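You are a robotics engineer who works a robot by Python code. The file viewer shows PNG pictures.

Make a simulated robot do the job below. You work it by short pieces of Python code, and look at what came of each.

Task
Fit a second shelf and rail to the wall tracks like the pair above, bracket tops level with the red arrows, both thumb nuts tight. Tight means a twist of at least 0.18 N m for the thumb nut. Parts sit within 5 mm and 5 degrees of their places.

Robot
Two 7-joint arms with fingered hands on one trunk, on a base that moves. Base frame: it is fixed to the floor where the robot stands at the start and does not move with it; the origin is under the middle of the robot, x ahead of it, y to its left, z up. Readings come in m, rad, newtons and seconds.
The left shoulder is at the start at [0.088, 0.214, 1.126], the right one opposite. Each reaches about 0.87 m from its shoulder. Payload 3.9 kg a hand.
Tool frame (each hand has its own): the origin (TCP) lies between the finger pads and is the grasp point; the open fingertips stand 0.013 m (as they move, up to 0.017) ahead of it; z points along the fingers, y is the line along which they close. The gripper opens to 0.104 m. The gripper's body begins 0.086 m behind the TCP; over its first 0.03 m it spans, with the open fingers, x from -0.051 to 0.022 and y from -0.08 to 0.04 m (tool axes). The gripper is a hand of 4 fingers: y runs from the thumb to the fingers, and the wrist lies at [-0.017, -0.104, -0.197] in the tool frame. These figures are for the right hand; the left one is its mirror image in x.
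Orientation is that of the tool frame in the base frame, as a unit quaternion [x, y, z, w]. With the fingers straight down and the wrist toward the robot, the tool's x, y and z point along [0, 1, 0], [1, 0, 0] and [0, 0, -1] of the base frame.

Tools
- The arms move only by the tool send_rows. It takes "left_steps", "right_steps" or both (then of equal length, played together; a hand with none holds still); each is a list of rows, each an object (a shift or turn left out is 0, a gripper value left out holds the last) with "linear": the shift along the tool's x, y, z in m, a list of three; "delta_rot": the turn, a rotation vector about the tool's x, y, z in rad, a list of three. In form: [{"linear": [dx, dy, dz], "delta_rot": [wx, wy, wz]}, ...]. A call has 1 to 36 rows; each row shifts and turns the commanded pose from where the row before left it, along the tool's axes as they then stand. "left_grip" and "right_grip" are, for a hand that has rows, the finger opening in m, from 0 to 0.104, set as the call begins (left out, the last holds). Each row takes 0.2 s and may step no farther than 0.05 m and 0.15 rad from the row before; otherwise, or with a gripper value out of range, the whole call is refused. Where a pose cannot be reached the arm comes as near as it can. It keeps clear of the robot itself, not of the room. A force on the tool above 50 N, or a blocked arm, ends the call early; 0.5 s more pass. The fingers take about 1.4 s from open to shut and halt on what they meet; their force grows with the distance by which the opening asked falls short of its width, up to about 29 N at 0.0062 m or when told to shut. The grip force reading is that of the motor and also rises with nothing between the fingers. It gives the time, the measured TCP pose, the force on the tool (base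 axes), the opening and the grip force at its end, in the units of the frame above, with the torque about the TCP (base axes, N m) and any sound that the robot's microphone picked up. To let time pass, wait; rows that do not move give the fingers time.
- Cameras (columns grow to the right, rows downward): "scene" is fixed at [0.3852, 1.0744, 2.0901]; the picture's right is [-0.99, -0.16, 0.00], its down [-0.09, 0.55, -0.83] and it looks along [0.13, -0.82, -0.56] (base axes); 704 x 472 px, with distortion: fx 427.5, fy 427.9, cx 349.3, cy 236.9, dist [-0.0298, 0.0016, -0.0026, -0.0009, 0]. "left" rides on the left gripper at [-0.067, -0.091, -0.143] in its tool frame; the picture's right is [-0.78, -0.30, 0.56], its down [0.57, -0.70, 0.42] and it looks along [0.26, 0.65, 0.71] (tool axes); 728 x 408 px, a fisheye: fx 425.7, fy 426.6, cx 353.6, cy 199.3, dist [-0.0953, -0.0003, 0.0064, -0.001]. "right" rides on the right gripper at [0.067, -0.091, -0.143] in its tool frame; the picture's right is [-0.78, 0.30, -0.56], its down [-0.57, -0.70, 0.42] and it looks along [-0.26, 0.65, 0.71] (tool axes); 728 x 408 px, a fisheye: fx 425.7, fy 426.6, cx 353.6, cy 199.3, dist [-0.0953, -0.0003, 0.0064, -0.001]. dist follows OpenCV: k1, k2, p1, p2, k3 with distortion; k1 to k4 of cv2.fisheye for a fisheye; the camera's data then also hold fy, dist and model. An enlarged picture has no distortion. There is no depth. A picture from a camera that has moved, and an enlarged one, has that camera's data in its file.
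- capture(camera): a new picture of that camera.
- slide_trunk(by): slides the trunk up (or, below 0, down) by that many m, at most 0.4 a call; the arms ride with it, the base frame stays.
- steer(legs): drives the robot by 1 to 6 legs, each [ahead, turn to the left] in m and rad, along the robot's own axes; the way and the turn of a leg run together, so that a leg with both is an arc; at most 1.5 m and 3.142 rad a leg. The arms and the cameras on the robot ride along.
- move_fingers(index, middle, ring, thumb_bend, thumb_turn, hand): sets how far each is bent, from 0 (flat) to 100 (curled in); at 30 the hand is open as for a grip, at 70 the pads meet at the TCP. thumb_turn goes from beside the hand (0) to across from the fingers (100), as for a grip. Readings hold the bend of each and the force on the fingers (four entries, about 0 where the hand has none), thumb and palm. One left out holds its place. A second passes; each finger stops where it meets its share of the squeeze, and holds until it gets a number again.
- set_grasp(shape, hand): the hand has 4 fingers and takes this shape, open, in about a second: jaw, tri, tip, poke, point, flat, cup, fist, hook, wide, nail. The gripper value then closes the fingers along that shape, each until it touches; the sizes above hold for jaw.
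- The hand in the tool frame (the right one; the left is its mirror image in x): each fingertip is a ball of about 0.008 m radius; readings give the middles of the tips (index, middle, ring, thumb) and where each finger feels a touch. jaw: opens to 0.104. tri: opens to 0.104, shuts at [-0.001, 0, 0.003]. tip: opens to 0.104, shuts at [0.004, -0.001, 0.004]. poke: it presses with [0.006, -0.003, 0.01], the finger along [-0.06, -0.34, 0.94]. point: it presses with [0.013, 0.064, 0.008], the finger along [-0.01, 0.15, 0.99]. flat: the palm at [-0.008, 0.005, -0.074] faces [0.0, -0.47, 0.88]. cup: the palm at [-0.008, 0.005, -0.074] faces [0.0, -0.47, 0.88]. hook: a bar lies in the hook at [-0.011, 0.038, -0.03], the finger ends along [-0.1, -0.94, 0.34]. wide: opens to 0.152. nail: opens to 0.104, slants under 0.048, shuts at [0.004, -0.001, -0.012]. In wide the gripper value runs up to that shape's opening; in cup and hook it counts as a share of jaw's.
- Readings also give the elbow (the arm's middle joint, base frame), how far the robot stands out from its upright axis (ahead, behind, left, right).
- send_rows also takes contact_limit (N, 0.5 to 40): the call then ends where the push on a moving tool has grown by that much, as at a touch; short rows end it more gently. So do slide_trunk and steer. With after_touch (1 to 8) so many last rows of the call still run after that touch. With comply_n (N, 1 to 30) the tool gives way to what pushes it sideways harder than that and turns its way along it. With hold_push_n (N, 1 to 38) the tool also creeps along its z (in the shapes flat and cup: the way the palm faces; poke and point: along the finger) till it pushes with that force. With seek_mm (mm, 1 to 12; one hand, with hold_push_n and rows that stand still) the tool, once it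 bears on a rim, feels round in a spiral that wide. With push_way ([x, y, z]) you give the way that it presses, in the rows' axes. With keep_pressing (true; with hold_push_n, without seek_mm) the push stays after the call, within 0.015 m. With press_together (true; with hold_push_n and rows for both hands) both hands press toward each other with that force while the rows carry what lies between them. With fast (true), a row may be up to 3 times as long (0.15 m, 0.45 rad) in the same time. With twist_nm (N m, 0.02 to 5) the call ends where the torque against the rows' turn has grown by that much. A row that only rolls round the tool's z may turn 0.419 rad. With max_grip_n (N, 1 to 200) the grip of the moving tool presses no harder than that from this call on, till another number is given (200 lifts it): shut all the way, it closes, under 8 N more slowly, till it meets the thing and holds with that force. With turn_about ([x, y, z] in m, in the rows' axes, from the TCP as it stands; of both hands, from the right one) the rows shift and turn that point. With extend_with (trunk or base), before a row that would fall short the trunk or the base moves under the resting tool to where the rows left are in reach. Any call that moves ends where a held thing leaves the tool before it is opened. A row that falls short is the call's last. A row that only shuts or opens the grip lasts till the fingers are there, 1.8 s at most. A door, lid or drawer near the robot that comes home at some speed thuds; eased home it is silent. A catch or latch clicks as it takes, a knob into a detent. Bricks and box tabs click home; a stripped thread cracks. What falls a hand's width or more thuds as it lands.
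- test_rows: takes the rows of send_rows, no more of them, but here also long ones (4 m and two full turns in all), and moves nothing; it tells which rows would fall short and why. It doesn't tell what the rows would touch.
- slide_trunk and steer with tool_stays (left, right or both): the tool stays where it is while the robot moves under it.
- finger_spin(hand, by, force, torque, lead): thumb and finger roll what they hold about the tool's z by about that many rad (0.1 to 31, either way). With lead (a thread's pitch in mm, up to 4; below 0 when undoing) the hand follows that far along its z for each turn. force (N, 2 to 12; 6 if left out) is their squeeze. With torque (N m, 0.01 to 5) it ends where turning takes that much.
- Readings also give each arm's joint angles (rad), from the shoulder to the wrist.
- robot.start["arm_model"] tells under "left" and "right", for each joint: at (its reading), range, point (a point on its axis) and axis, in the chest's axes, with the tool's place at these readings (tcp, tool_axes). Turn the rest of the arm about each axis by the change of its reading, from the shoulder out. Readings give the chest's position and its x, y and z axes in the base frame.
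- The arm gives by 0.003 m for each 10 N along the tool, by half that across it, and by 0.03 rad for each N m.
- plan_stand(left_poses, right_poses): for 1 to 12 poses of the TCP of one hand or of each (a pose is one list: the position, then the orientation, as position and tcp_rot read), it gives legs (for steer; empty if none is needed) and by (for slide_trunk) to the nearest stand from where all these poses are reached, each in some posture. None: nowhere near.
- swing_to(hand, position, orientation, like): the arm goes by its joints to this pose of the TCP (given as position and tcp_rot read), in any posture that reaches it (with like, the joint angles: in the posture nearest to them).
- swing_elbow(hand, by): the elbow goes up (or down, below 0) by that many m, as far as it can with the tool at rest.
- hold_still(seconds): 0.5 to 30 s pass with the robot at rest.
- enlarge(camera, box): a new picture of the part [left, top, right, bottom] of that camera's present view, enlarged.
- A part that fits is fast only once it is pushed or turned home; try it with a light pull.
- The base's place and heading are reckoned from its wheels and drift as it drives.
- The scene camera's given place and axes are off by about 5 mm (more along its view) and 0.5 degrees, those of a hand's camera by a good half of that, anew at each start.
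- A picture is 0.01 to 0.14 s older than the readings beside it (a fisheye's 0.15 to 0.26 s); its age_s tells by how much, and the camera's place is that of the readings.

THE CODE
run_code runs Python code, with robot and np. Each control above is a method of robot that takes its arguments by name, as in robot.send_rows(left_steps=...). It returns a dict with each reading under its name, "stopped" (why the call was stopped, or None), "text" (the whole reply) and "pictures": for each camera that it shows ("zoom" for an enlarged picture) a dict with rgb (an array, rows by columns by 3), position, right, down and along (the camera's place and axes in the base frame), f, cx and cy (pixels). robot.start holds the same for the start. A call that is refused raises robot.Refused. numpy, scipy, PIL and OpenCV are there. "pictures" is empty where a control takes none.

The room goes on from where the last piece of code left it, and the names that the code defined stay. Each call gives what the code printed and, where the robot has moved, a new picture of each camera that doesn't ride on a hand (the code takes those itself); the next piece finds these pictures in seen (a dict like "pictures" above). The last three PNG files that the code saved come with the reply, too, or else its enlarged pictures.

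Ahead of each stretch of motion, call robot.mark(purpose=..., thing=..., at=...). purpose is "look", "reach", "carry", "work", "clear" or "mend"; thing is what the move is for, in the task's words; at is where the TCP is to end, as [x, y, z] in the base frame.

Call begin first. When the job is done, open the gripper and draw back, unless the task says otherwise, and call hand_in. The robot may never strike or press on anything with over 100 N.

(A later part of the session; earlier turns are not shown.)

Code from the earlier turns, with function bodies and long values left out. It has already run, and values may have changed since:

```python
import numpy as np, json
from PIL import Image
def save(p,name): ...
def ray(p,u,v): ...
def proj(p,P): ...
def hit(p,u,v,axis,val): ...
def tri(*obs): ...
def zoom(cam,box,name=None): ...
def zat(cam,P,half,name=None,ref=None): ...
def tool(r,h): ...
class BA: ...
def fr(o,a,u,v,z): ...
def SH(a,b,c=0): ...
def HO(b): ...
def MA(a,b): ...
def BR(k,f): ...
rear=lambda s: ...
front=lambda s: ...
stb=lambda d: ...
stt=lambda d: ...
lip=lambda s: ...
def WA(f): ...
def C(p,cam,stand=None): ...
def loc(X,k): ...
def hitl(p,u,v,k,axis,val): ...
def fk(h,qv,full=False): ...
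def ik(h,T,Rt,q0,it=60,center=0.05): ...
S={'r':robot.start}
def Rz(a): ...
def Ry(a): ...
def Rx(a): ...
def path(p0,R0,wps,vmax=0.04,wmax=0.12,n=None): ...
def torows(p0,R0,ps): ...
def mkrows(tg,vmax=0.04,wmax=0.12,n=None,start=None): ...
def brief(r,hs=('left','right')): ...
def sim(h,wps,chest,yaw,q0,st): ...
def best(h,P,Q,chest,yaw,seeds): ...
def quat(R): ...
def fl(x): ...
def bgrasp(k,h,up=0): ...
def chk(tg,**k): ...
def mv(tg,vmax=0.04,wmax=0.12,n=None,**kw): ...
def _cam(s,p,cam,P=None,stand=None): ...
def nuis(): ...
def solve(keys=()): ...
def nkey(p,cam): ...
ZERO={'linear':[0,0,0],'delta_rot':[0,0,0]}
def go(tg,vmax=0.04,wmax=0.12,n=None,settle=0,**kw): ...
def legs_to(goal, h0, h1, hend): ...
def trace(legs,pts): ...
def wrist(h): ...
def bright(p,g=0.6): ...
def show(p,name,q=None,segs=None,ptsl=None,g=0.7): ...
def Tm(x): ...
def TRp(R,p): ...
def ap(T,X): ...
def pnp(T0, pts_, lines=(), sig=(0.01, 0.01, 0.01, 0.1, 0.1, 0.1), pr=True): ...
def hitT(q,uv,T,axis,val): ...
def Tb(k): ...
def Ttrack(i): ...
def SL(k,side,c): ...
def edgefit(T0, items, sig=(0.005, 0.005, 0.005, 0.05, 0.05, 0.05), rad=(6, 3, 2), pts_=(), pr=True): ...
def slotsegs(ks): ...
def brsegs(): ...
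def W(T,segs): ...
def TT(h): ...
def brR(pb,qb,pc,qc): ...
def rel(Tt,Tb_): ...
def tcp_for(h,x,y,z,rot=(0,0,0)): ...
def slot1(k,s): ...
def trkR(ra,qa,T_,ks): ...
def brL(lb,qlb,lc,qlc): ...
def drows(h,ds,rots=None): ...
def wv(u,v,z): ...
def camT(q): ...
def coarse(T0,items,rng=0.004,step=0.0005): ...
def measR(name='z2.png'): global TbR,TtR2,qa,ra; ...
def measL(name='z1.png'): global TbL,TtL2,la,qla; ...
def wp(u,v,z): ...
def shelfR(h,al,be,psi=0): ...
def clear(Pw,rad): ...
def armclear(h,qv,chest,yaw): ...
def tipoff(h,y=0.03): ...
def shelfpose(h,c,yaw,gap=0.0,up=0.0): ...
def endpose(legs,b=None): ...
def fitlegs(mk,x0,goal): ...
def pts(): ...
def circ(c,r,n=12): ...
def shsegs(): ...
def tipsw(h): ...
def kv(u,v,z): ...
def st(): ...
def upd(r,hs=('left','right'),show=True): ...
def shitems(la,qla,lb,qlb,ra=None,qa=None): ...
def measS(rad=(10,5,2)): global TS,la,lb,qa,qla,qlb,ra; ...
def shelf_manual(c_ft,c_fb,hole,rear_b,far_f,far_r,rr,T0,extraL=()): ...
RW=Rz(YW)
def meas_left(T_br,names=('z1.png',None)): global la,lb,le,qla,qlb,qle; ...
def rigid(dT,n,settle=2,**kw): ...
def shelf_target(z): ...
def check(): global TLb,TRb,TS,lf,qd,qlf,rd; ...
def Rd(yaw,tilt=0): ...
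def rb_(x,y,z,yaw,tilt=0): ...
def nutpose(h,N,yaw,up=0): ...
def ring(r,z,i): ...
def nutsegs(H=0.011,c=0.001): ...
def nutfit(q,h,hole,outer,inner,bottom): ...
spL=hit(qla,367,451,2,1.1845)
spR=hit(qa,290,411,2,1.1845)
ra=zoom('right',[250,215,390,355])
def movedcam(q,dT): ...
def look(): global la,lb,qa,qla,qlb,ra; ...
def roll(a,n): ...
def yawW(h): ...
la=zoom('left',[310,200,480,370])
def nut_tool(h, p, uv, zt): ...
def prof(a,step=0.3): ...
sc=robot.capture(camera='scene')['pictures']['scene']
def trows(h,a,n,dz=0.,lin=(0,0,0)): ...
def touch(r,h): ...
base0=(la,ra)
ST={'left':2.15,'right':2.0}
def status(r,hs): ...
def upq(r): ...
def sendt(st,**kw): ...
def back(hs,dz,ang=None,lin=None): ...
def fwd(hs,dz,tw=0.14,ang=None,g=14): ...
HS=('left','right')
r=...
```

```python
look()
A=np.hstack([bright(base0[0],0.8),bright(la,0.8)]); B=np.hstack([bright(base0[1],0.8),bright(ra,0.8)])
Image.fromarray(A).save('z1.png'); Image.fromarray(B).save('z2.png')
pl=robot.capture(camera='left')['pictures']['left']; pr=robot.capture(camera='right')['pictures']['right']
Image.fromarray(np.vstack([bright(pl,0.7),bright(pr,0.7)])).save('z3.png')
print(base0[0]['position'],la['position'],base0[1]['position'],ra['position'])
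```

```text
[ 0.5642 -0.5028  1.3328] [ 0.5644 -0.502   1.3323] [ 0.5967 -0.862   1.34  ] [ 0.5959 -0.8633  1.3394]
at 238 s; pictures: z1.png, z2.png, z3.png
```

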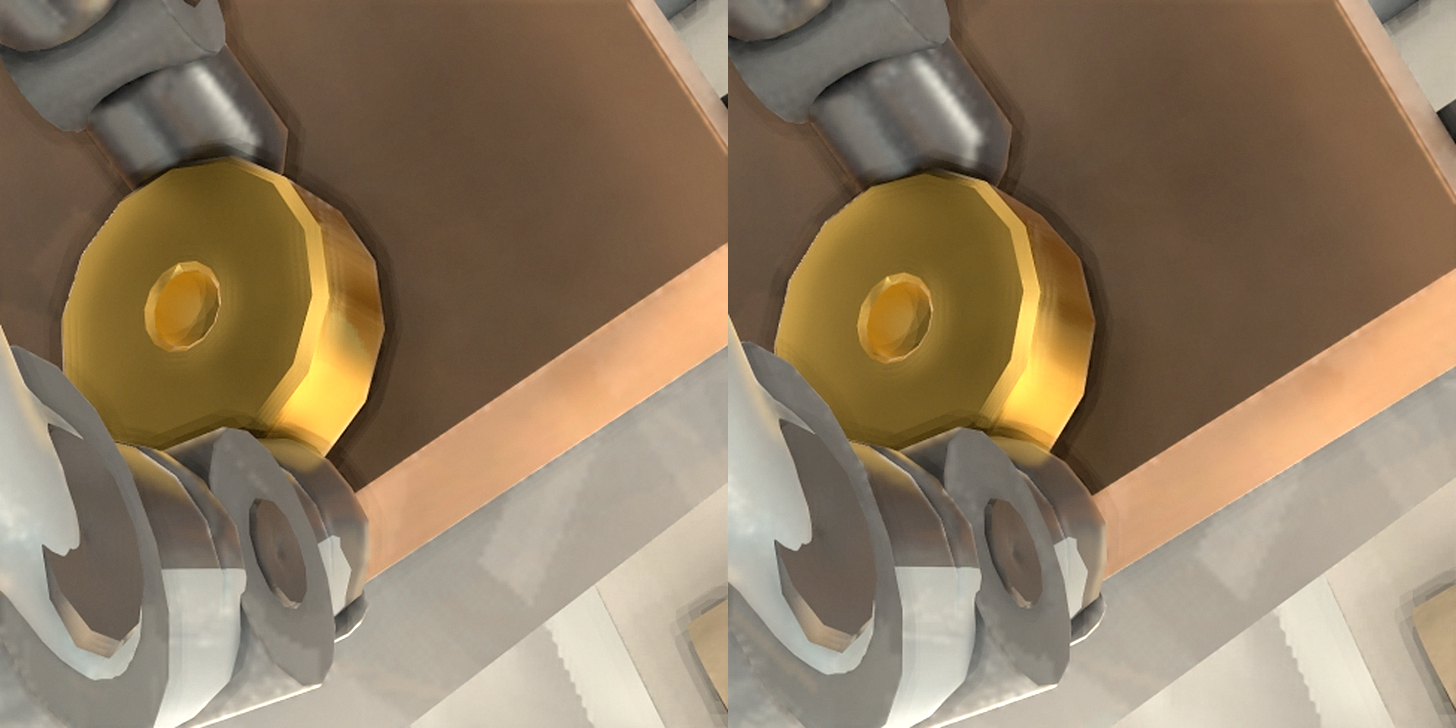

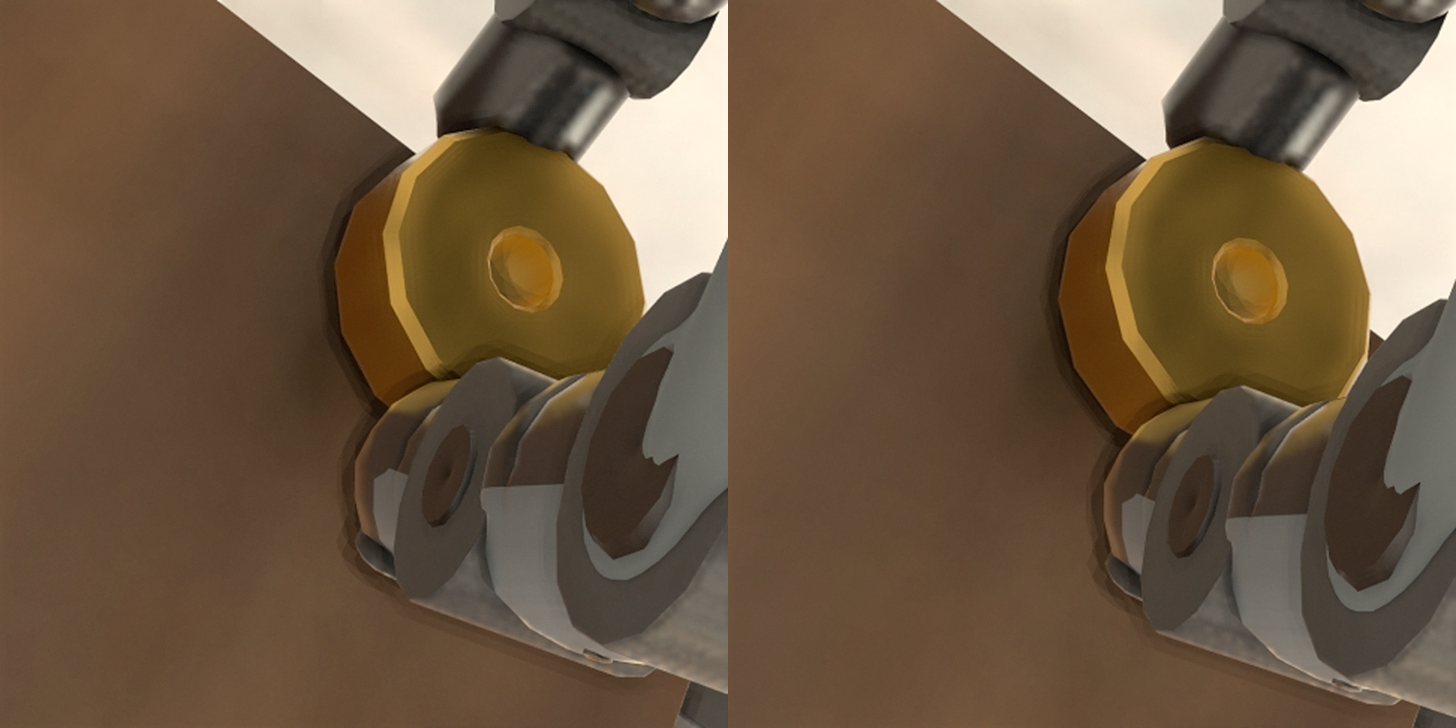

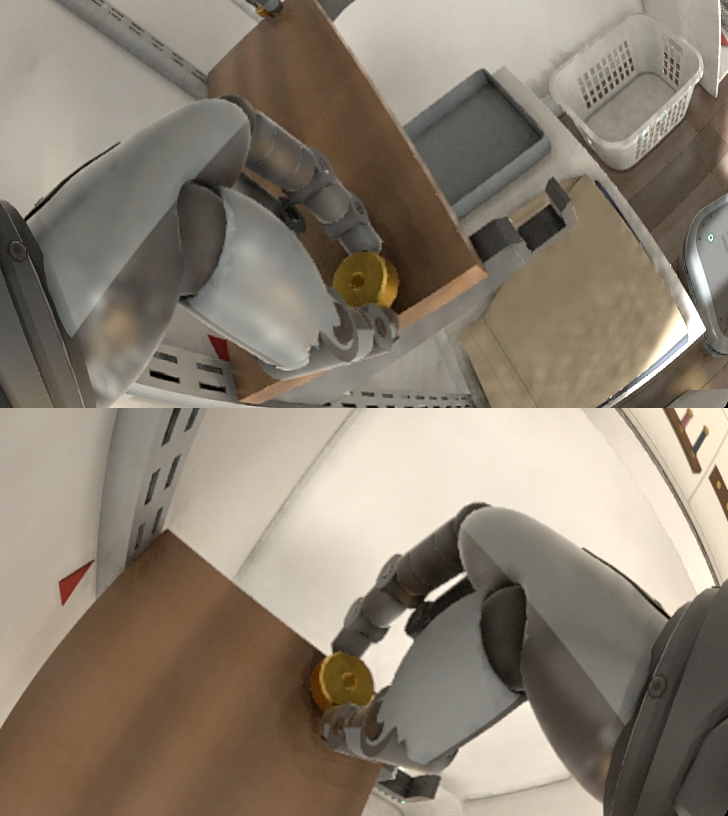

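```python
z=zoom('left',[225,0,305,45]); show(z,'z1.png',g=0.8)
uv=proj(C(sc,'scene'),[spL,spR]); print(uv)
z2=zoom('scene',[325,140,415,210]); show(z2,'z2.png',g=0.7)
```

```text
[[364.0207 196.9399]
 [389.101  167.9372]]
at 238 s; pictures: z1.png, z2.png
```

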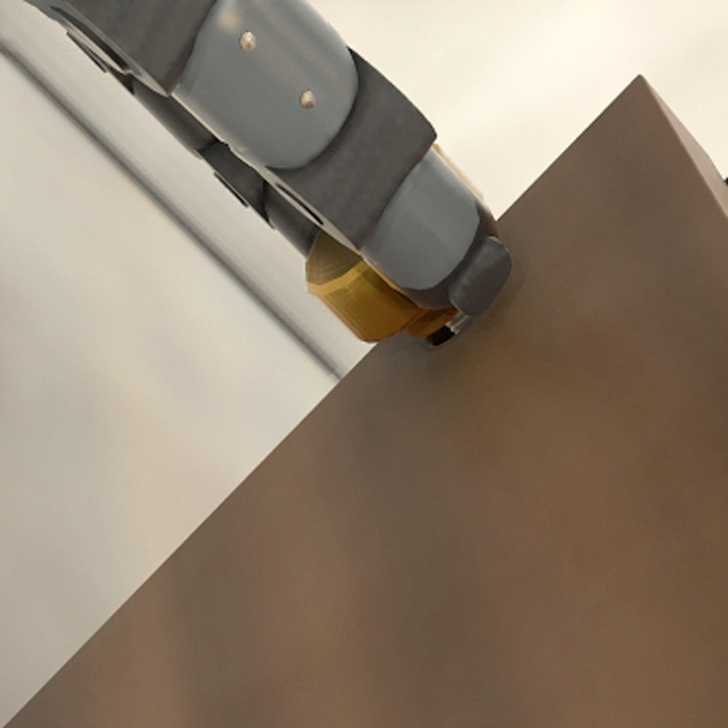

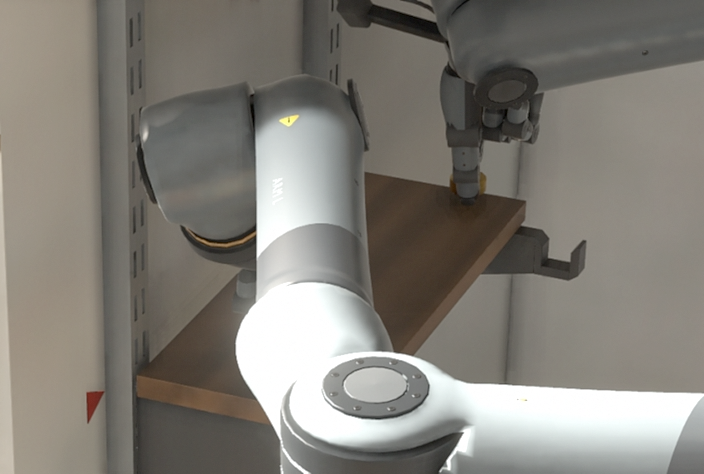

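```python
SH={'left':np.array([-0.0016,0.0012,0]),'right':np.array([0.0003,-0.0007,0])}
def tl(h,d): return tool(S['r'],h)[1].T@np.array(d,float)
def back(hs,dz,ang=None,sh=None):
    return sendt({h:[ZERO]+trows(h,-(ang or ST)[h],8,dz[h],tl(h,(sh or {}).get(h,-SH[h]))) for h in hs},**{h+'_grip':0.037 for h in hs})
def fwd(hs,dz,tw=0.14,ang=None,g=14):
    return sendt({h:[ZERO]+trows(h,(ang or ST)[h],8,dz[h],tl(h,SH[h])) for h in hs},twist_nm=tw,max_grip_n=g,**{h+'_grip':0.0 for h in hs})
def full(hs): return all(abs(yawW(h)-{'left':-1.6,'right':-1.5}[h])<0.08 for h in hs)
side0=z
r=back(HS,{'left':-0.001,'right':-0.001},sh={'left':np.zeros(3),'right':np.zeros(3)}); print(r['clock']); status(r,HS)
for i in range(3):
    r=fwd(HS,{'left':0.001,'right':0.0012}); print(r['clock']); status(r,HS)
    if r['stopped'] or not full(HS) or i==2: break
    r=back(HS,{'left':-0.0008,'right':-0.0008}); print(r['clock']); status(r,HS)
look(); z=zoom('left',[225,0,305,45]); Image.fromarray(np.hstack([bright(side0,0.8),bright(z,0.8)])).save('z3.png')
```

```text
241.5
   left [0.6062, -0.6048, 1.1921] yaw 0.55 F [-0.4, -0.2, 0.4] T [-0.04, -0.02, 0.01] op 0.0371 ff 0.1 0.0 mid None
   right [0.5254, -0.9401, 1.194] yaw 0.50 F [1.1, 0.5, 0.8] T [-0.02, 0.01, 0.01] op 0.0361 ff 0.0 0.1 mid None
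244.4
   left [0.6071, -0.6097, 1.1914] yaw -1.61 F [-4.0, 2.2, 2.1] T [-0.03, 0.05, 0.02] op 0.0221 ff 13.1 13.8 mid [-4.2 -2.4  3.1]
   right [0.5182, -0.9379, 1.1932] yaw -1.51 F [2.0, -1.2, -0.2] T [-0.07, -0.04, 0.03] op 0.0224 ff 13.9 11.4 mid [ 3.8 -2.2  3.6]
248.8
   left [0.6045, -0.6029, 1.192] yaw 0.55 F [-0.4, -0.5, 0.6] T [0.01, 0.03, 0.0] op 0.0378 ff 0.0 0.0 mid None
   right [0.5254, -0.9408, 1.1923] yaw 0.50 F [-0.3, 0.4, 0.6] T [0.05, -0.02, -0.01] op 0.0373 ff 0.0 0.0 mid None
251.9
   left [0.6068, -0.6091, 1.1901] yaw -1.60 F [-2.8, 1.2, 1.0] T [0.03, 0.0, 0.06] op 0.0208 ff 12.9 13.8 mid [-3.4 -1.6  4.1]
   right [0.5182, -0.9385, 1.1928] yaw -1.50 F [1.1, -3.2, 0.6] T [-0.08, -0.04, 0.02] op 0.0201 ff 14.9 11.9 mid [ 3.1 -2.3  3.3]
255.9
   left [0.6048, -0.6029, 1.1917] yaw 0.55 F [0.8, -0.7, -0.1] T [0.02, 0.01, -0.03] op 0.0371 ff 0.1 0.0 mid None
   right [0.5253, -0.941, 1.1924] yaw 0.50 F [0.0, 1.2, -0.7] T [-0.01, 0.03, 0.01] op 0.0362 ff 0.1 0.0 mid None
259.0
   left [0.606, -0.6104, 1.1926] yaw -1.61 F [0.5, 1.0, -0.4] T [0.01, -0.02, 0.0] op 0.024 ff 11.7 12.5 mid [-4.  -1.6  2.8]
   right [0.5183, -0.9397, 1.1918] yaw -1.50 F [-2.2, 0.2, 1.0] T [-0.06, -0.01, 0.03] op 0.0213 ff 12.7 13.0 mid [ 2.2 -2.8  2.9]
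at 259 s; pictures: scene, z1.png, z2.png, z3.png
```

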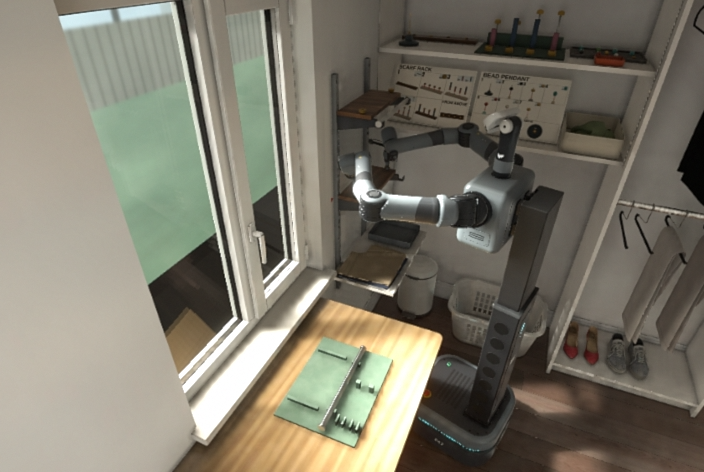

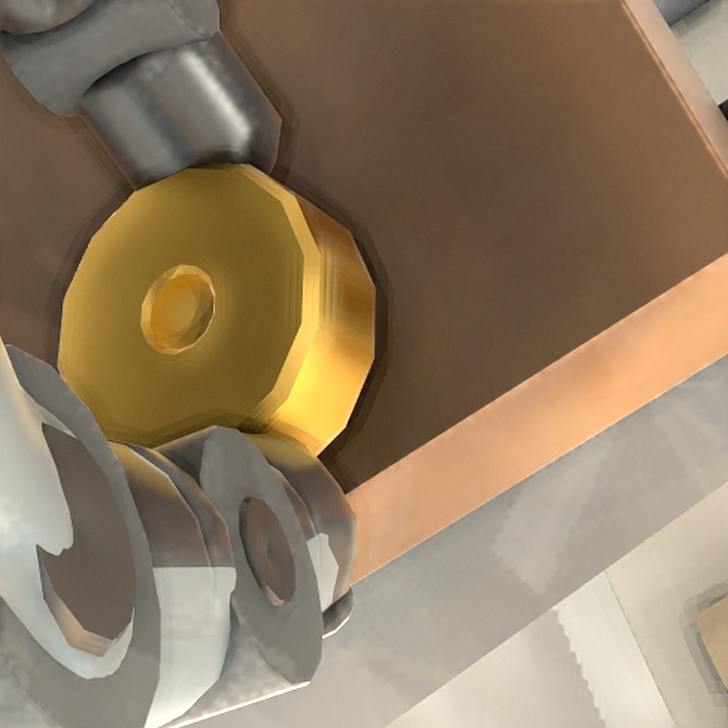

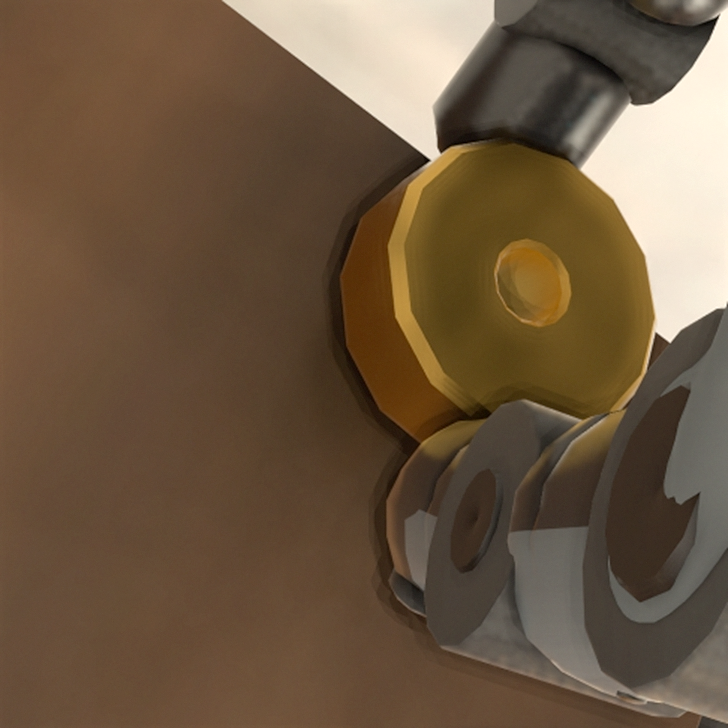

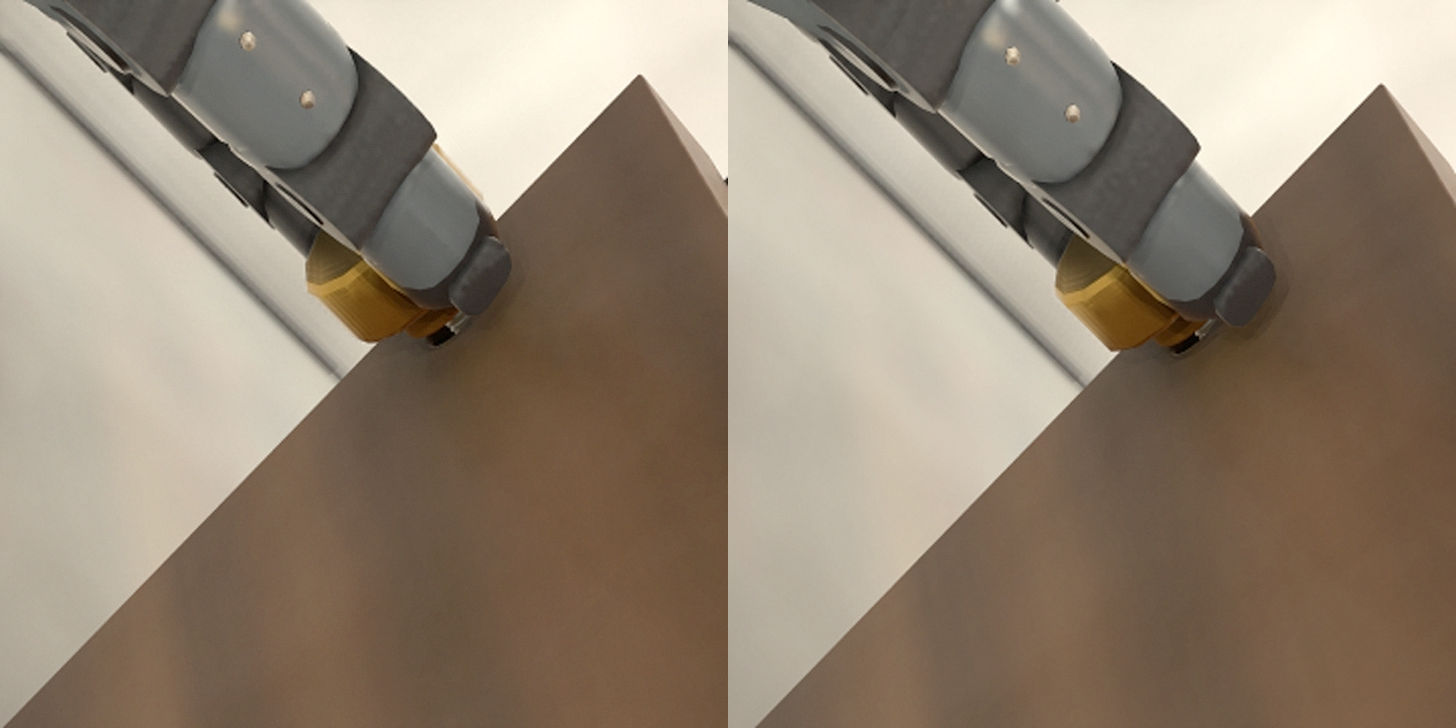

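```python
side1=z
for i in range(5):
    r=back(HS,{'left':-0.0004,'right':-0.0004}); print(r['clock'],'back',r['left_position'],r['right_position'],r['left_wrist_force'],r['right_wrist_force'])
    if r['stopped']: break
    r=fwd(HS,{'left':0.0006,'right':0.0006}); print(r['clock']); status(r,HS)
    if r['stopped'] or not full(HS) or max(r[h+'_ft_torque'][2] for h in HS)>0.1: break
look(); z=zoom('left',[225,0,305,45]); Image.fromarray(np.hstack([bright(side1,0.8),bright(z,0.8)])).save('z3.png')
```

```text
262.1 back [0.6045, -0.6043, 1.1914] [0.5261, -0.9424, 1.1906] [-0.2, 0.1, 0.7] [0.0, -0.2, 0.0]
265.4
   left [0.6067, -0.6093, 1.1914] yaw -1.60 F [-1.2, 2.0, 0.5] T [0.01, -0.02, 0.0] op 0.0246 ff 10.6 12.2 mid [-2.9 -0.8  3.8]
   right [0.5175, -0.9394, 1.1907] yaw -1.50 F [-2.7, -1.0, 0.1] T [-0.07, -0.02, 0.05] op 0.0221 ff 12.6 12.3 mid [ 3.2 -1.9  3.4]
268.6 back [0.603, -0.6013, 1.1916] [0.5254, -0.9409, 1.1919] [0.2, 0.4, 0.0] [0.6, -1.0, 0.1]
271.9
   left [0.6073, -0.6097, 1.1903] yaw -1.61 F [0.4, -0.9, 1.3] T [0.02, 0.03, 0.02] op 0.0224 ff 11.3 12.2 mid [-4.  -2.2  2.8]
   right [0.518, -0.9407, 1.1898] yaw -1.51 F [-3.5, -0.1, 0.2] T [-0.02, 0.02, -0.01] op 0.021 ff 13.6 13.4 mid [ 4.2 -3.   3.2]
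275.2 back [0.6045, -0.6027, 1.1896] [0.5248, -0.9409, 1.1912] [0.4, -0.2, 0.2] [-0.5, 0.4, 0.0]
278.3
   left [0.608, -0.6097, 1.1886] yaw -1.60 F [1.0, 1.7, 0.0] T [-0.01, -0.03, 0.04] op 0.0221 ff 11.9 13.3 mid [-3.5 -1.7  3.3]
   right [0.5186, -0.9405, 1.1903] yaw -1.50 F [-2.8, -0.7, 1.7] T [-0.05, 0.03, 0.02] op 0.0206 ff 12.3 12.3 mid [ 3.2 -2.9  3.6]
281.5 back [0.6041, -0.6038, 1.19] [0.5247, -0.94, 1.192] [-0.1, -0.2, -0.2] [-0.4, -0.4, 1.1]
284.6
   left [0.6072, -0.61, 1.1897] yaw -1.60 F [1.0, 0.4, -0.6] T [0.0, -0.02, 0.04] op 0.0233 ff 11.4 12.1 mid [-4.6 -1.8  3.6]
   right [0.5193, -0.9403, 1.191] yaw -1.50 F [-0.9, -2.1, 0.5] T [-0.08, 0.0, -0.02] op 0.0183 ff 14.9 13.3 mid [ 2.9 -3.3  3.7]
287.9 back [0.6025, -0.6103, 1.1896] [0.5217, -0.9468, 1.1887] [0.2, -0.5, 0.5] [-0.2, -0.1, 1.1]
291.6
   left [0.608, -0.6092, 1.1898] yaw -1.60 F [1.4, 0.9, 1.1] T [-0.03, 0.0, 0.05] op 0.0245 ff 11.5 13.0 mid [-3.1 -0.9  3.7]
   right [0.5198, -0.9398, 1.1916] yaw -1.50 F [0.5, -1.7, 0.9] T [-0.02, -0.04, 0.01] op 0.0219 ff 13.8 11.3 mid [ 4.2 -3.1  3.6]
at 292 s; pictures: scene, z1.png, z2.png, z3.png
```

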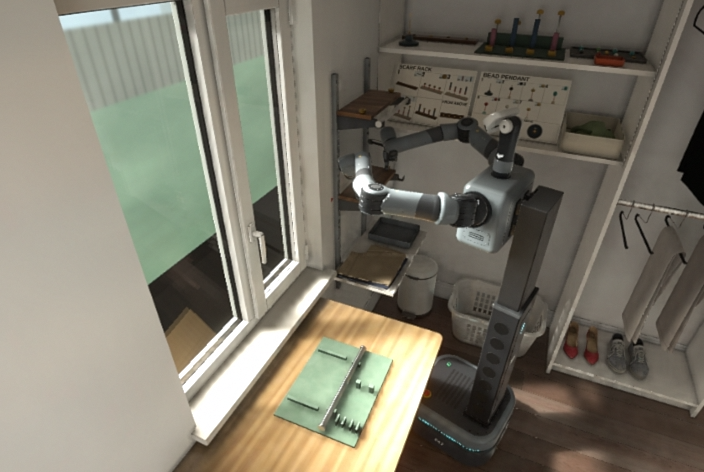

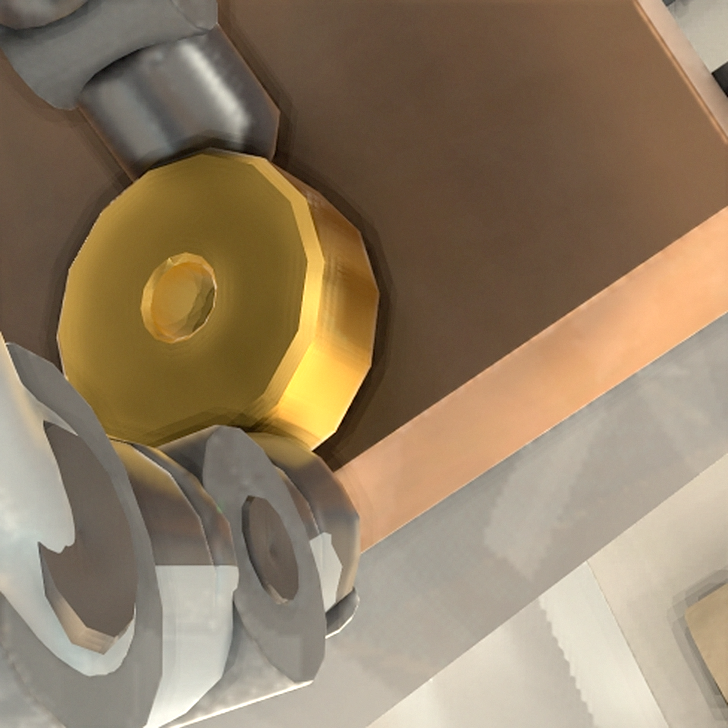

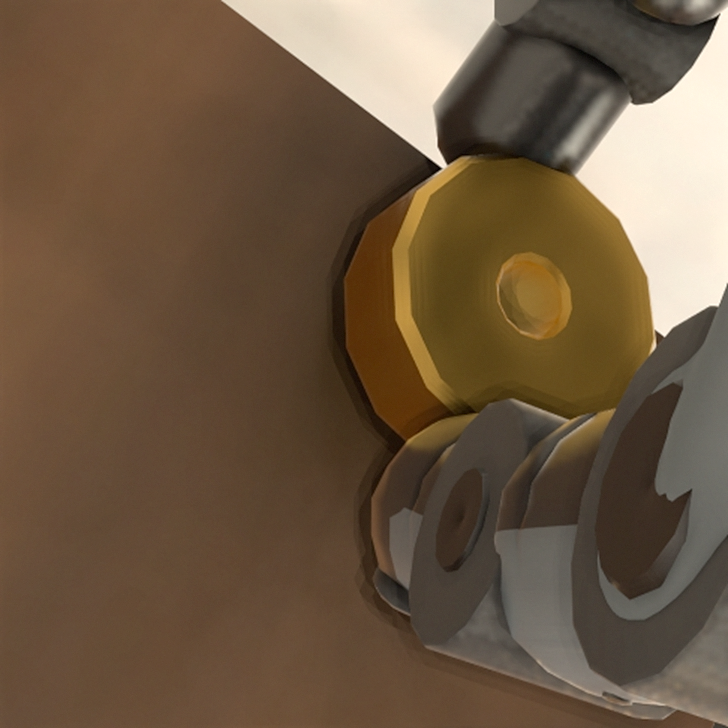

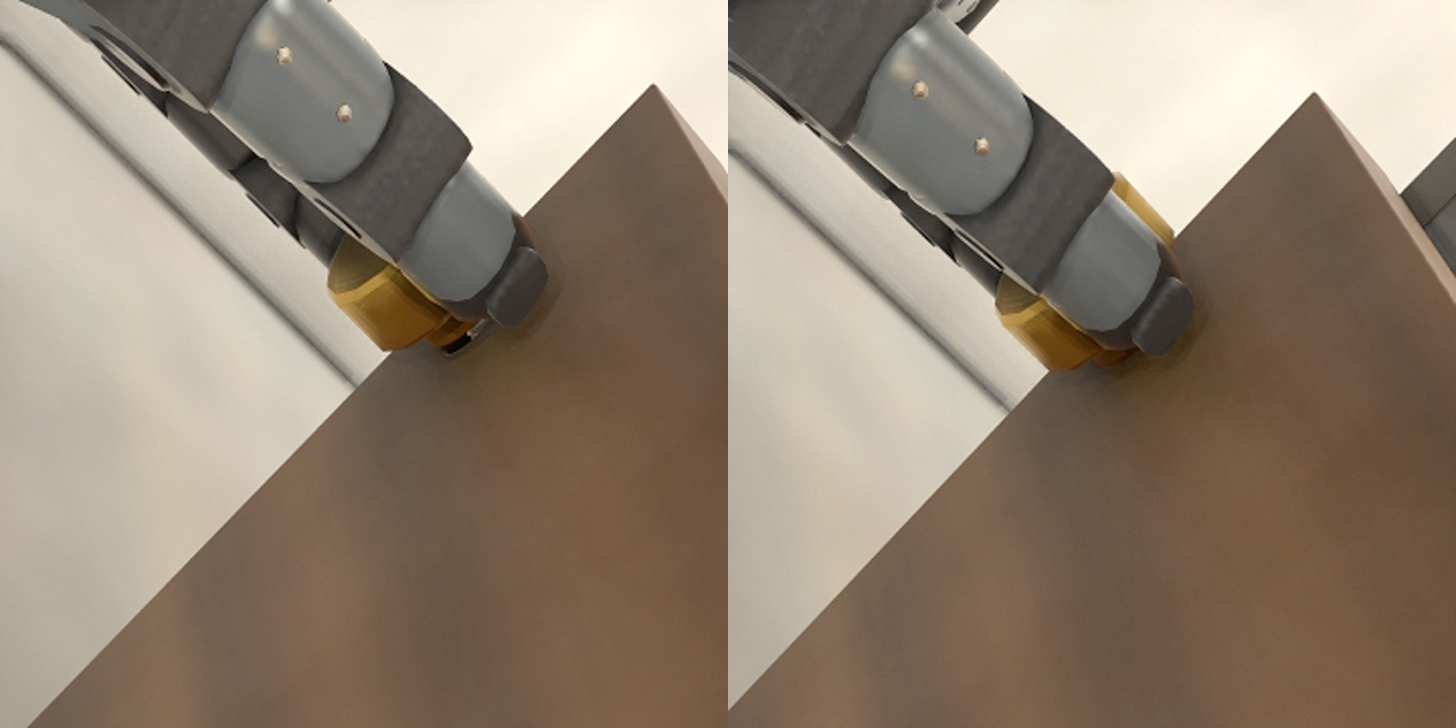

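```python
r=S['r']; print(r['chest position'],r['left_joint angles'],r['left_elbow'],r['right_joint angles'],r['right_elbow'])
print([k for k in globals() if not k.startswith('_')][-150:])
pl=robot.capture(camera='left')['pictures']['left']; pr=robot.capture(camera='right')['pictures']['right']
Image.fromarray(np.vstack([bright(pl,0.7),bright(pr,0.7)])).save('z3.png')
zl=zoom('left',[130,290,300,408]); show(zl,'z1.png'); zr=zoom('right',[40,40,230,230]); show(zr,'z2.png')
```

```text
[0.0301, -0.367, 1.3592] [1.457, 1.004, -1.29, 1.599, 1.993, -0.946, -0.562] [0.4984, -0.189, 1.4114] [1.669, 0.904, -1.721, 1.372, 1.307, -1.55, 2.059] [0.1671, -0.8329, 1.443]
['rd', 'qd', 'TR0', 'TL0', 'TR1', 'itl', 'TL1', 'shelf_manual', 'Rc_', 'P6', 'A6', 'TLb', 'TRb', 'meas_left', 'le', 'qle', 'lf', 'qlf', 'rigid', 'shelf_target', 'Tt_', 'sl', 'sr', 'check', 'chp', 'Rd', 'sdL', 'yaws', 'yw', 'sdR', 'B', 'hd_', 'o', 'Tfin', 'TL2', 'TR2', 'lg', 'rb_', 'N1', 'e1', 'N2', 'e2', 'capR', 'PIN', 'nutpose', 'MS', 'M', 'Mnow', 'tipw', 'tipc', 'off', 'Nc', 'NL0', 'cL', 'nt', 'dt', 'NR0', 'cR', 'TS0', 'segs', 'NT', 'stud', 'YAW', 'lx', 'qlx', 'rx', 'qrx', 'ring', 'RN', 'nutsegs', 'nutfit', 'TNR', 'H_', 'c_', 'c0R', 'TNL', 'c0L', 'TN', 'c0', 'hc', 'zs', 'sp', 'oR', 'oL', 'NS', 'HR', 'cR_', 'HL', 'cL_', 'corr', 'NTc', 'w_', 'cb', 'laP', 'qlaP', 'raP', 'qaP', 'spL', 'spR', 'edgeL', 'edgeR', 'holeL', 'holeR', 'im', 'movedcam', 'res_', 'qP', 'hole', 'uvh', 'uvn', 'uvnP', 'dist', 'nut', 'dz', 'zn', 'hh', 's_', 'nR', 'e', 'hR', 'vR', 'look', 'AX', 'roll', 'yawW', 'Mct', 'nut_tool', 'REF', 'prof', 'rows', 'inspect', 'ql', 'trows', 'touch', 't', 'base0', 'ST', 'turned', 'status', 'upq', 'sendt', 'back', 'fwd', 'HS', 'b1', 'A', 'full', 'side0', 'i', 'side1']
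at 292 s; pictures: z3.png, z1.png, z2.png
```

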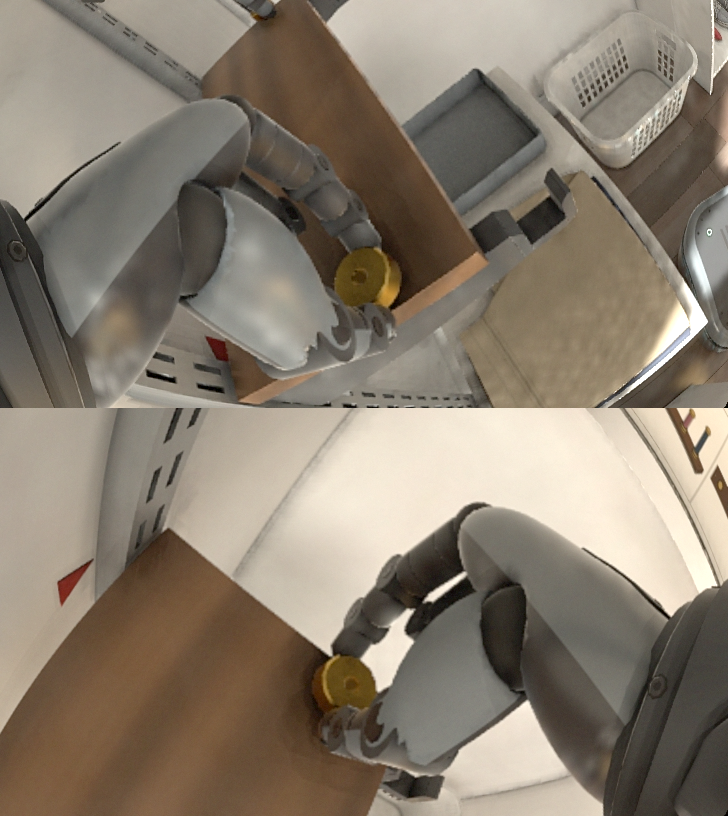

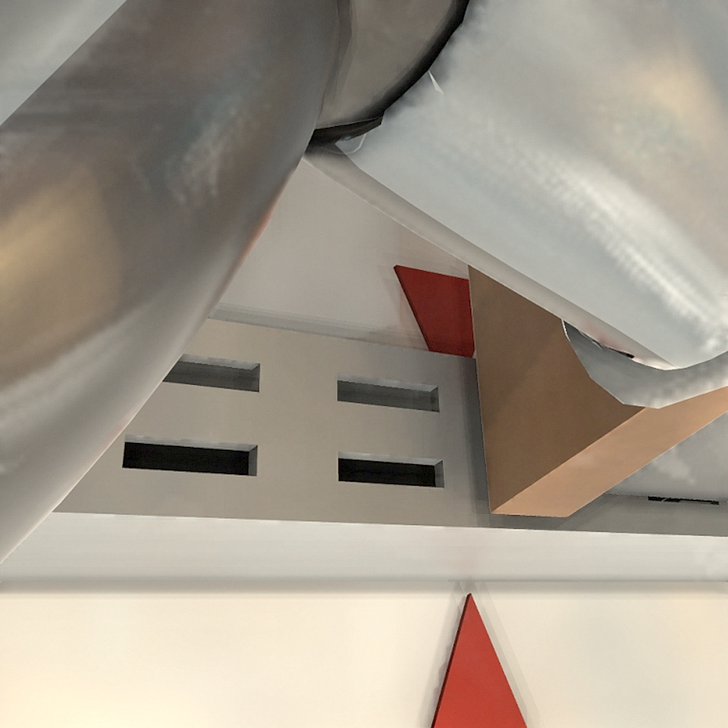

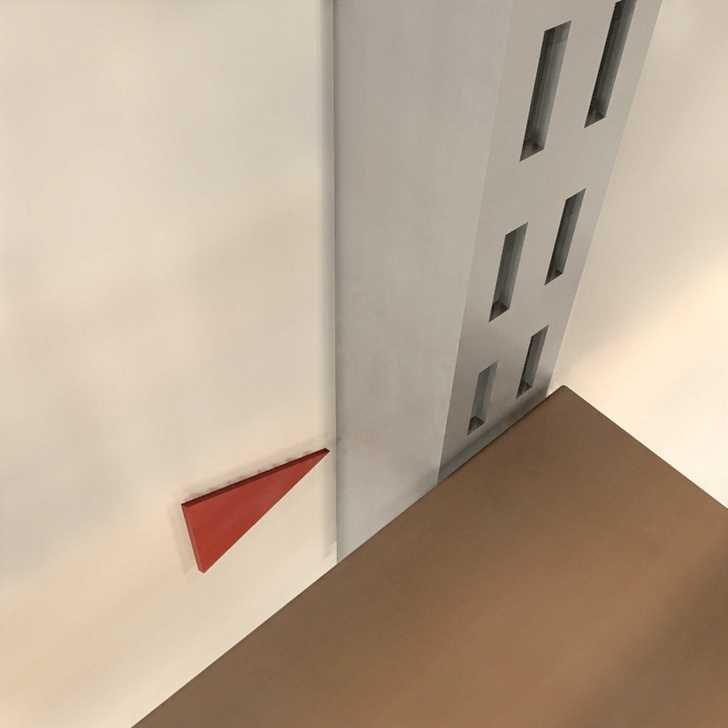

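```python
qzl=C(zl,'left'); qzr=C(zr,'right')
def hw(q,uv,ax,val):
    o,d=ray(q,*uv); o=loc(o,'W'); d=RW.T@d; return o+d*(val-o[ax])/d[ax]
for uu in (-0.0205,):
    print('L track edges',[ (hw(qzl,p,0,uu)*1e3).round(1) for p in [(490,528),(300,521),(470,358),(300,332)]])
    print('R track edges',[ (hw(qzr,p,0,uu)*1e3).round(1) for p in [(438,480),(470,265),(548,392),(600,212)]])
for uu in (-0.0215,-0.0235):
    print(uu,'L corner top/bot',(hw(qzl,(491,513),0,uu)*1e3).round(1),(hw(qzl,(563,517),0,uu)*1e3).round(1),'R corner',(hw(qzr,(565,385),0,uu)*1e3).round(1))
print('arrow L',(hw(qzl,(470,594),0,0)*1e3).round(1),'arrow R',(hw(qzr,(329,450),0,0)*1e3).round(1))
```

```text
L track edges [array([-20.5,  11.9,  10.3]), array([-20.5,  12.1,  44.1]), array([-20.5, -16.3,  11.3]), array([-20.5, -16.1,  44.2])]
R track edges [array([ -20.5, -329. ,    9.2]), array([ -20.5, -328.1,   67.8]), array([ -20.5, -357.7,    9.9]), array([ -20.5, -356.8,   61.1])]
-0.0215 L corner top/bot [-21.5  10.   10.8] [-21.5  10.   -4.5] R corner [ -21.5 -361.4   10. ]
-0.0235 L corner top/bot [-23.5  11.   12.6] [-23.5  11.   -2.5] R corner [ -23.5 -357.1   16.4]
arrow L [ 0.  13.3 -2.4] arrow R [   0.  -327.8   -4.5]
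at 292 s; pictures: none, as the robot has not moved
```

```python
side2=z
for i in range(4):
    r=back(HS,{'left':-0.0004,'right':-0.0004}); print(r['clock'],'back',r['left_position'],r['right_position'],r['left_wrist_force'],r['right_wrist_force'],r['left_elbow'],r['right_elbow'])
    if r['stopped']: break
    r=fwd(HS,{'left':0.0004,'right':0.0005}); print(r['clock']); status(r,HS)
    if r['stopped'] or not full(HS) or max(r[h+'_ft_torque'][2] for h in HS)>0.1: break
look(); z=zoom('left',[225,0,305,45]); Image.fromarray(np.hstack([bright(side2,0.8),bright(z,0.8)])).save('z3.png')
```

```text
295.9 back [0.6058, -0.6033, 1.1886] [0.5258, -0.9416, 1.1917] [0.5, -0.2, 3.5] [0.3, -0.4, 0.3] [0.492, -0.2653, 1.4349] [0.0924, -0.8704, 1.417]
!! stopped in row 6 (left hand): the torque grew by the amount asked; the commanded pose is now the measured one {'stopped in row 6 (left hand)': 'the torque grew by the amount asked; the commanded pose is now the measured one'}
298.4
   left [0.6078, -0.6045, 1.1892] yaw -0.45 F [-1.6, 2.0, -0.1] T [0.0, -0.02, 0.17] op 0.0228 ff 11.1 13.5 mid [-4.  -0.7  3.8]
   right [0.5216, -0.9431, 1.1903] yaw -0.45 F [2.8, 0.2, 0.8] T [0.0, -0.02, -0.04] op 0.0204 ff 12.7 11.4 mid [ 3.8 -2.1  4. ]
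at 298 s; pictures: scene, z1.png, z2.png, z3.png
```

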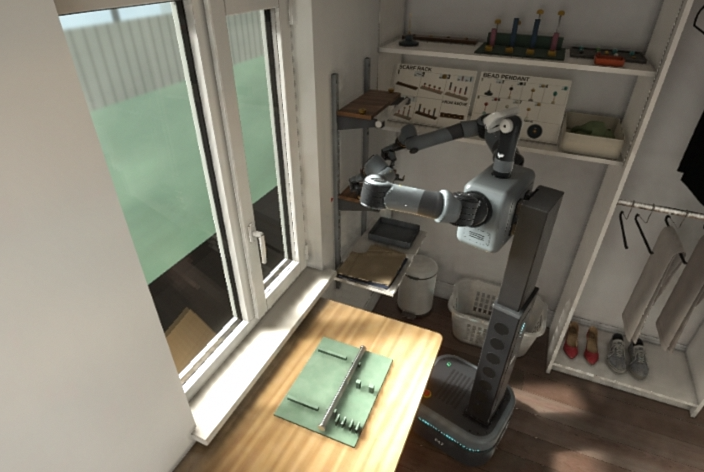

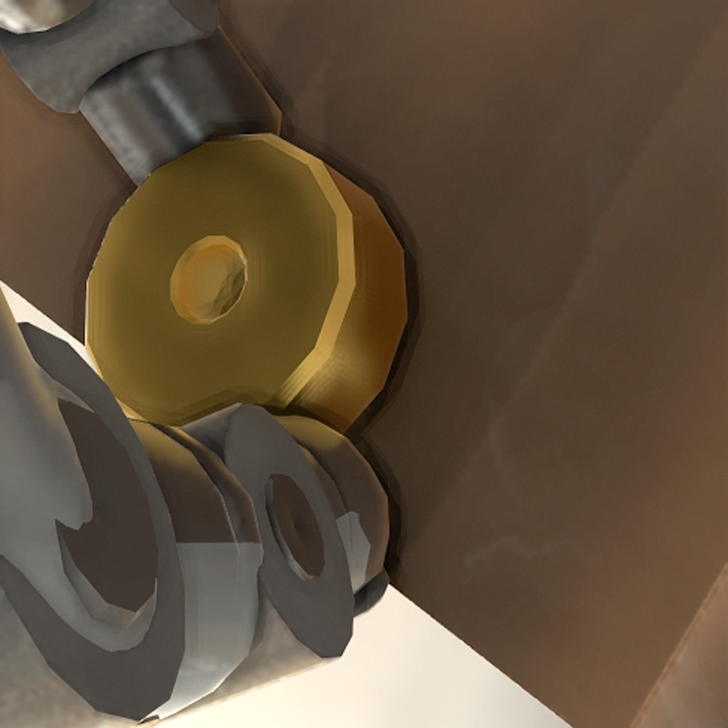

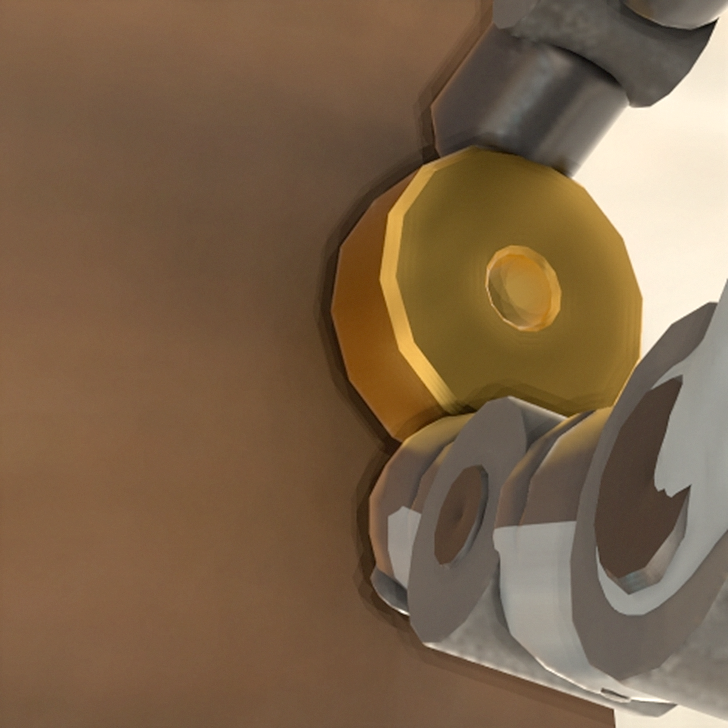

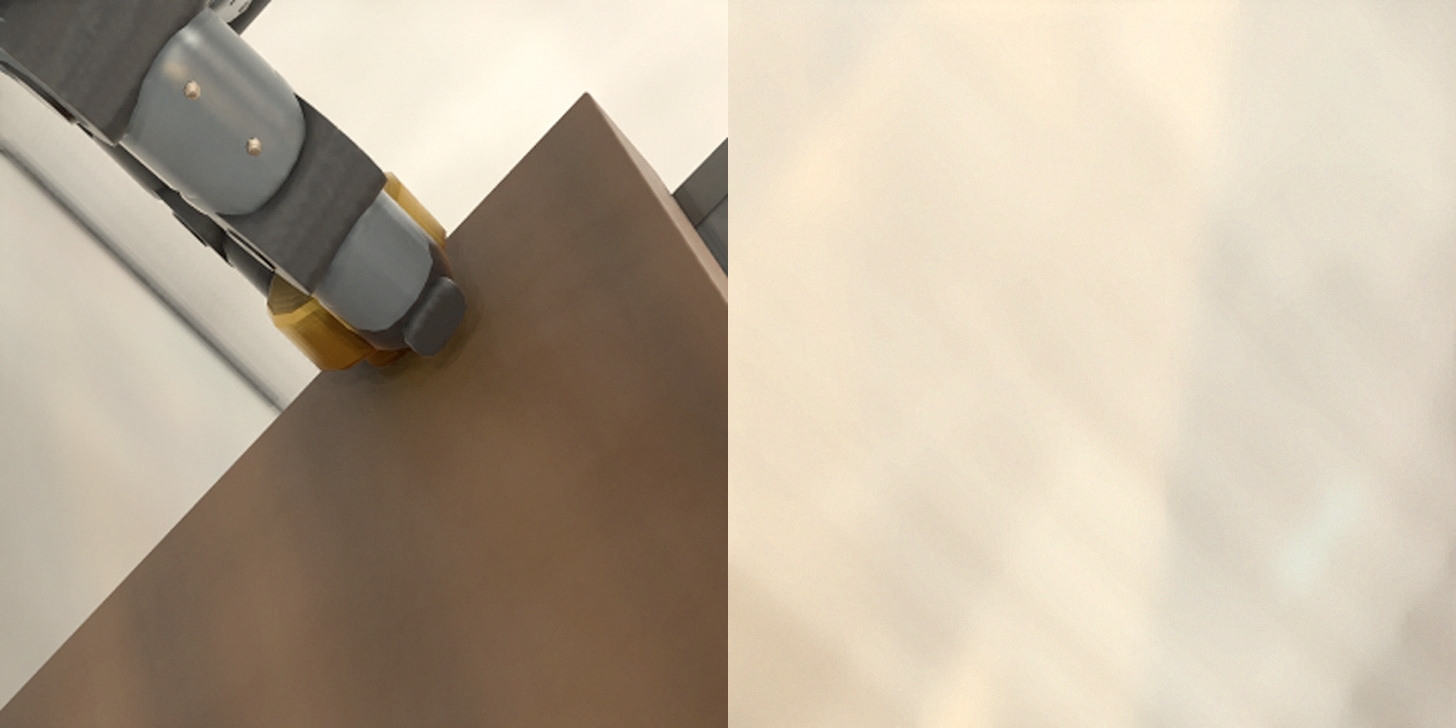

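```python
robot.mark(purpose='work',thing='left thumb nut',at=fl(tool(S['r'],'left')[0]))
pre=la
rws=[{'linear':[0,0,-0.0005],'delta_rot':[0,0,0]},ZERO]+trows('left',0.66,12)+[ZERO]*2
r=sendt({'left':rws},left_grip=0.0,max_grip_n=24,twist_nm=0.15); print(r['clock']); status(r,('left',)); print(r['text'])
look(); Image.fromarray(np.hstack([bright(pre,0.8),bright(la,0.8)])).save('z3.png')
```

```text
!! stopped in row 6 (left hand): the torque grew by the amount asked; the commanded pose is now the measured one {'stopped in row 6 (left hand)': 'the torque grew by the amount asked; the commanded pose is now the measured one'}
300.9
   left [0.6082, -0.6047, 1.1892] yaw -0.59 F [-2.3, -0.6, 0.6] T [-0.03, 0.0, 0.27] op 0.0212 ff 22.2 23.5 mid [-4.2 -0.9  3.9]
clock: 300.9
left_position: [0.6082, -0.6047, 1.1892]
left_tcp_rot: [0.931, 0.364, 0.007, 0.012]
left_wrist_force: [-2.3, -0.6, 0.6]
left_ft_torque: [-0.03, 0.0, 0.27]
left_opening: 0.0212
left_gripper_force: 24.1
left_shape: tip
left_bend: [63.0, 100.0, 100.0, 61.0, 100.0]
left_finger forces: [22.2, 0.1, 0.1, 0.0, 23.5, 0.0]
left_fingertips: [[-0.0081, 0.0175, 0.0045], [0.0109, -0.0029, -0.0573], [0.0301, -0.0047, -0.0642], [0.0004, -0.0198, 0.0032]]
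left_touch: [[-0.0081, 0.0114, 0.0044], -, -, [-0.0002, -0.0132, 0.0034]]
left_joint angles: [1.566, 1.098, -1.559, 1.963, 1.073, -0.913, 1.112]
left_elbow: [0.4925, -0.1693, 1.433]
right_position: [0.5215, -0.943, 1.1902]
right_tcp_rot: [0.903, 0.428, 0.015, -0.001]
right_wrist_force: [1.9, 0.1, 0.5]
right_ft_torque: [-0.02, -0.04, -0.01]
right_opening: 0.0205
right_gripper_force: 13.8
right_shape: tip
right_bend: [64.0, 100.0, 100.0, 60.0, 100.0]
right_finger forces: [13.5, 0.0, 0.0, 0.0, 12.4, 0.0]
right_fingertips: [[0.0083, 0.0153, 0.0032], [-0.0113, -0.0024, -0.0573], [-0.03, -0.0053, -0.0645], [-0.0007, -0.0215, 0.0031]]
right_touch: [[0.0059, 0.0106, 0.0037], -, -, [0.0016, -0.016, 0.0036]]
right_joint angles: [1.628, 1.237, -1.74, 1.662, 1.208, -0.869, 1.18]
right_elbow: [0.0769, -0.8721, 1.4521]
left joints allow a turn about the tool's z of: [2.269, -2.793]
trunk travel left (down, up): [-0.813, 0.127]
robot x, y, heading: [0.0293, -0.3638, -0.498]
stands out: [0.753, 0.238, 0.468, 0.5]
chest position: [0.0295, -0.3657, 1.3589]
chest axes: [[0.8786, -0.4775, 0.0], [0.4775, 0.8786, 0.0001], [-0.0001, -0.0001, 1.0]]
stops so far: 1
stopped in row 6 (left hand): the torque grew by the amount asked; the commanded pose is now the measured one
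at 301 s; pictures: scene, z1.png, z2.png, z3.png
```

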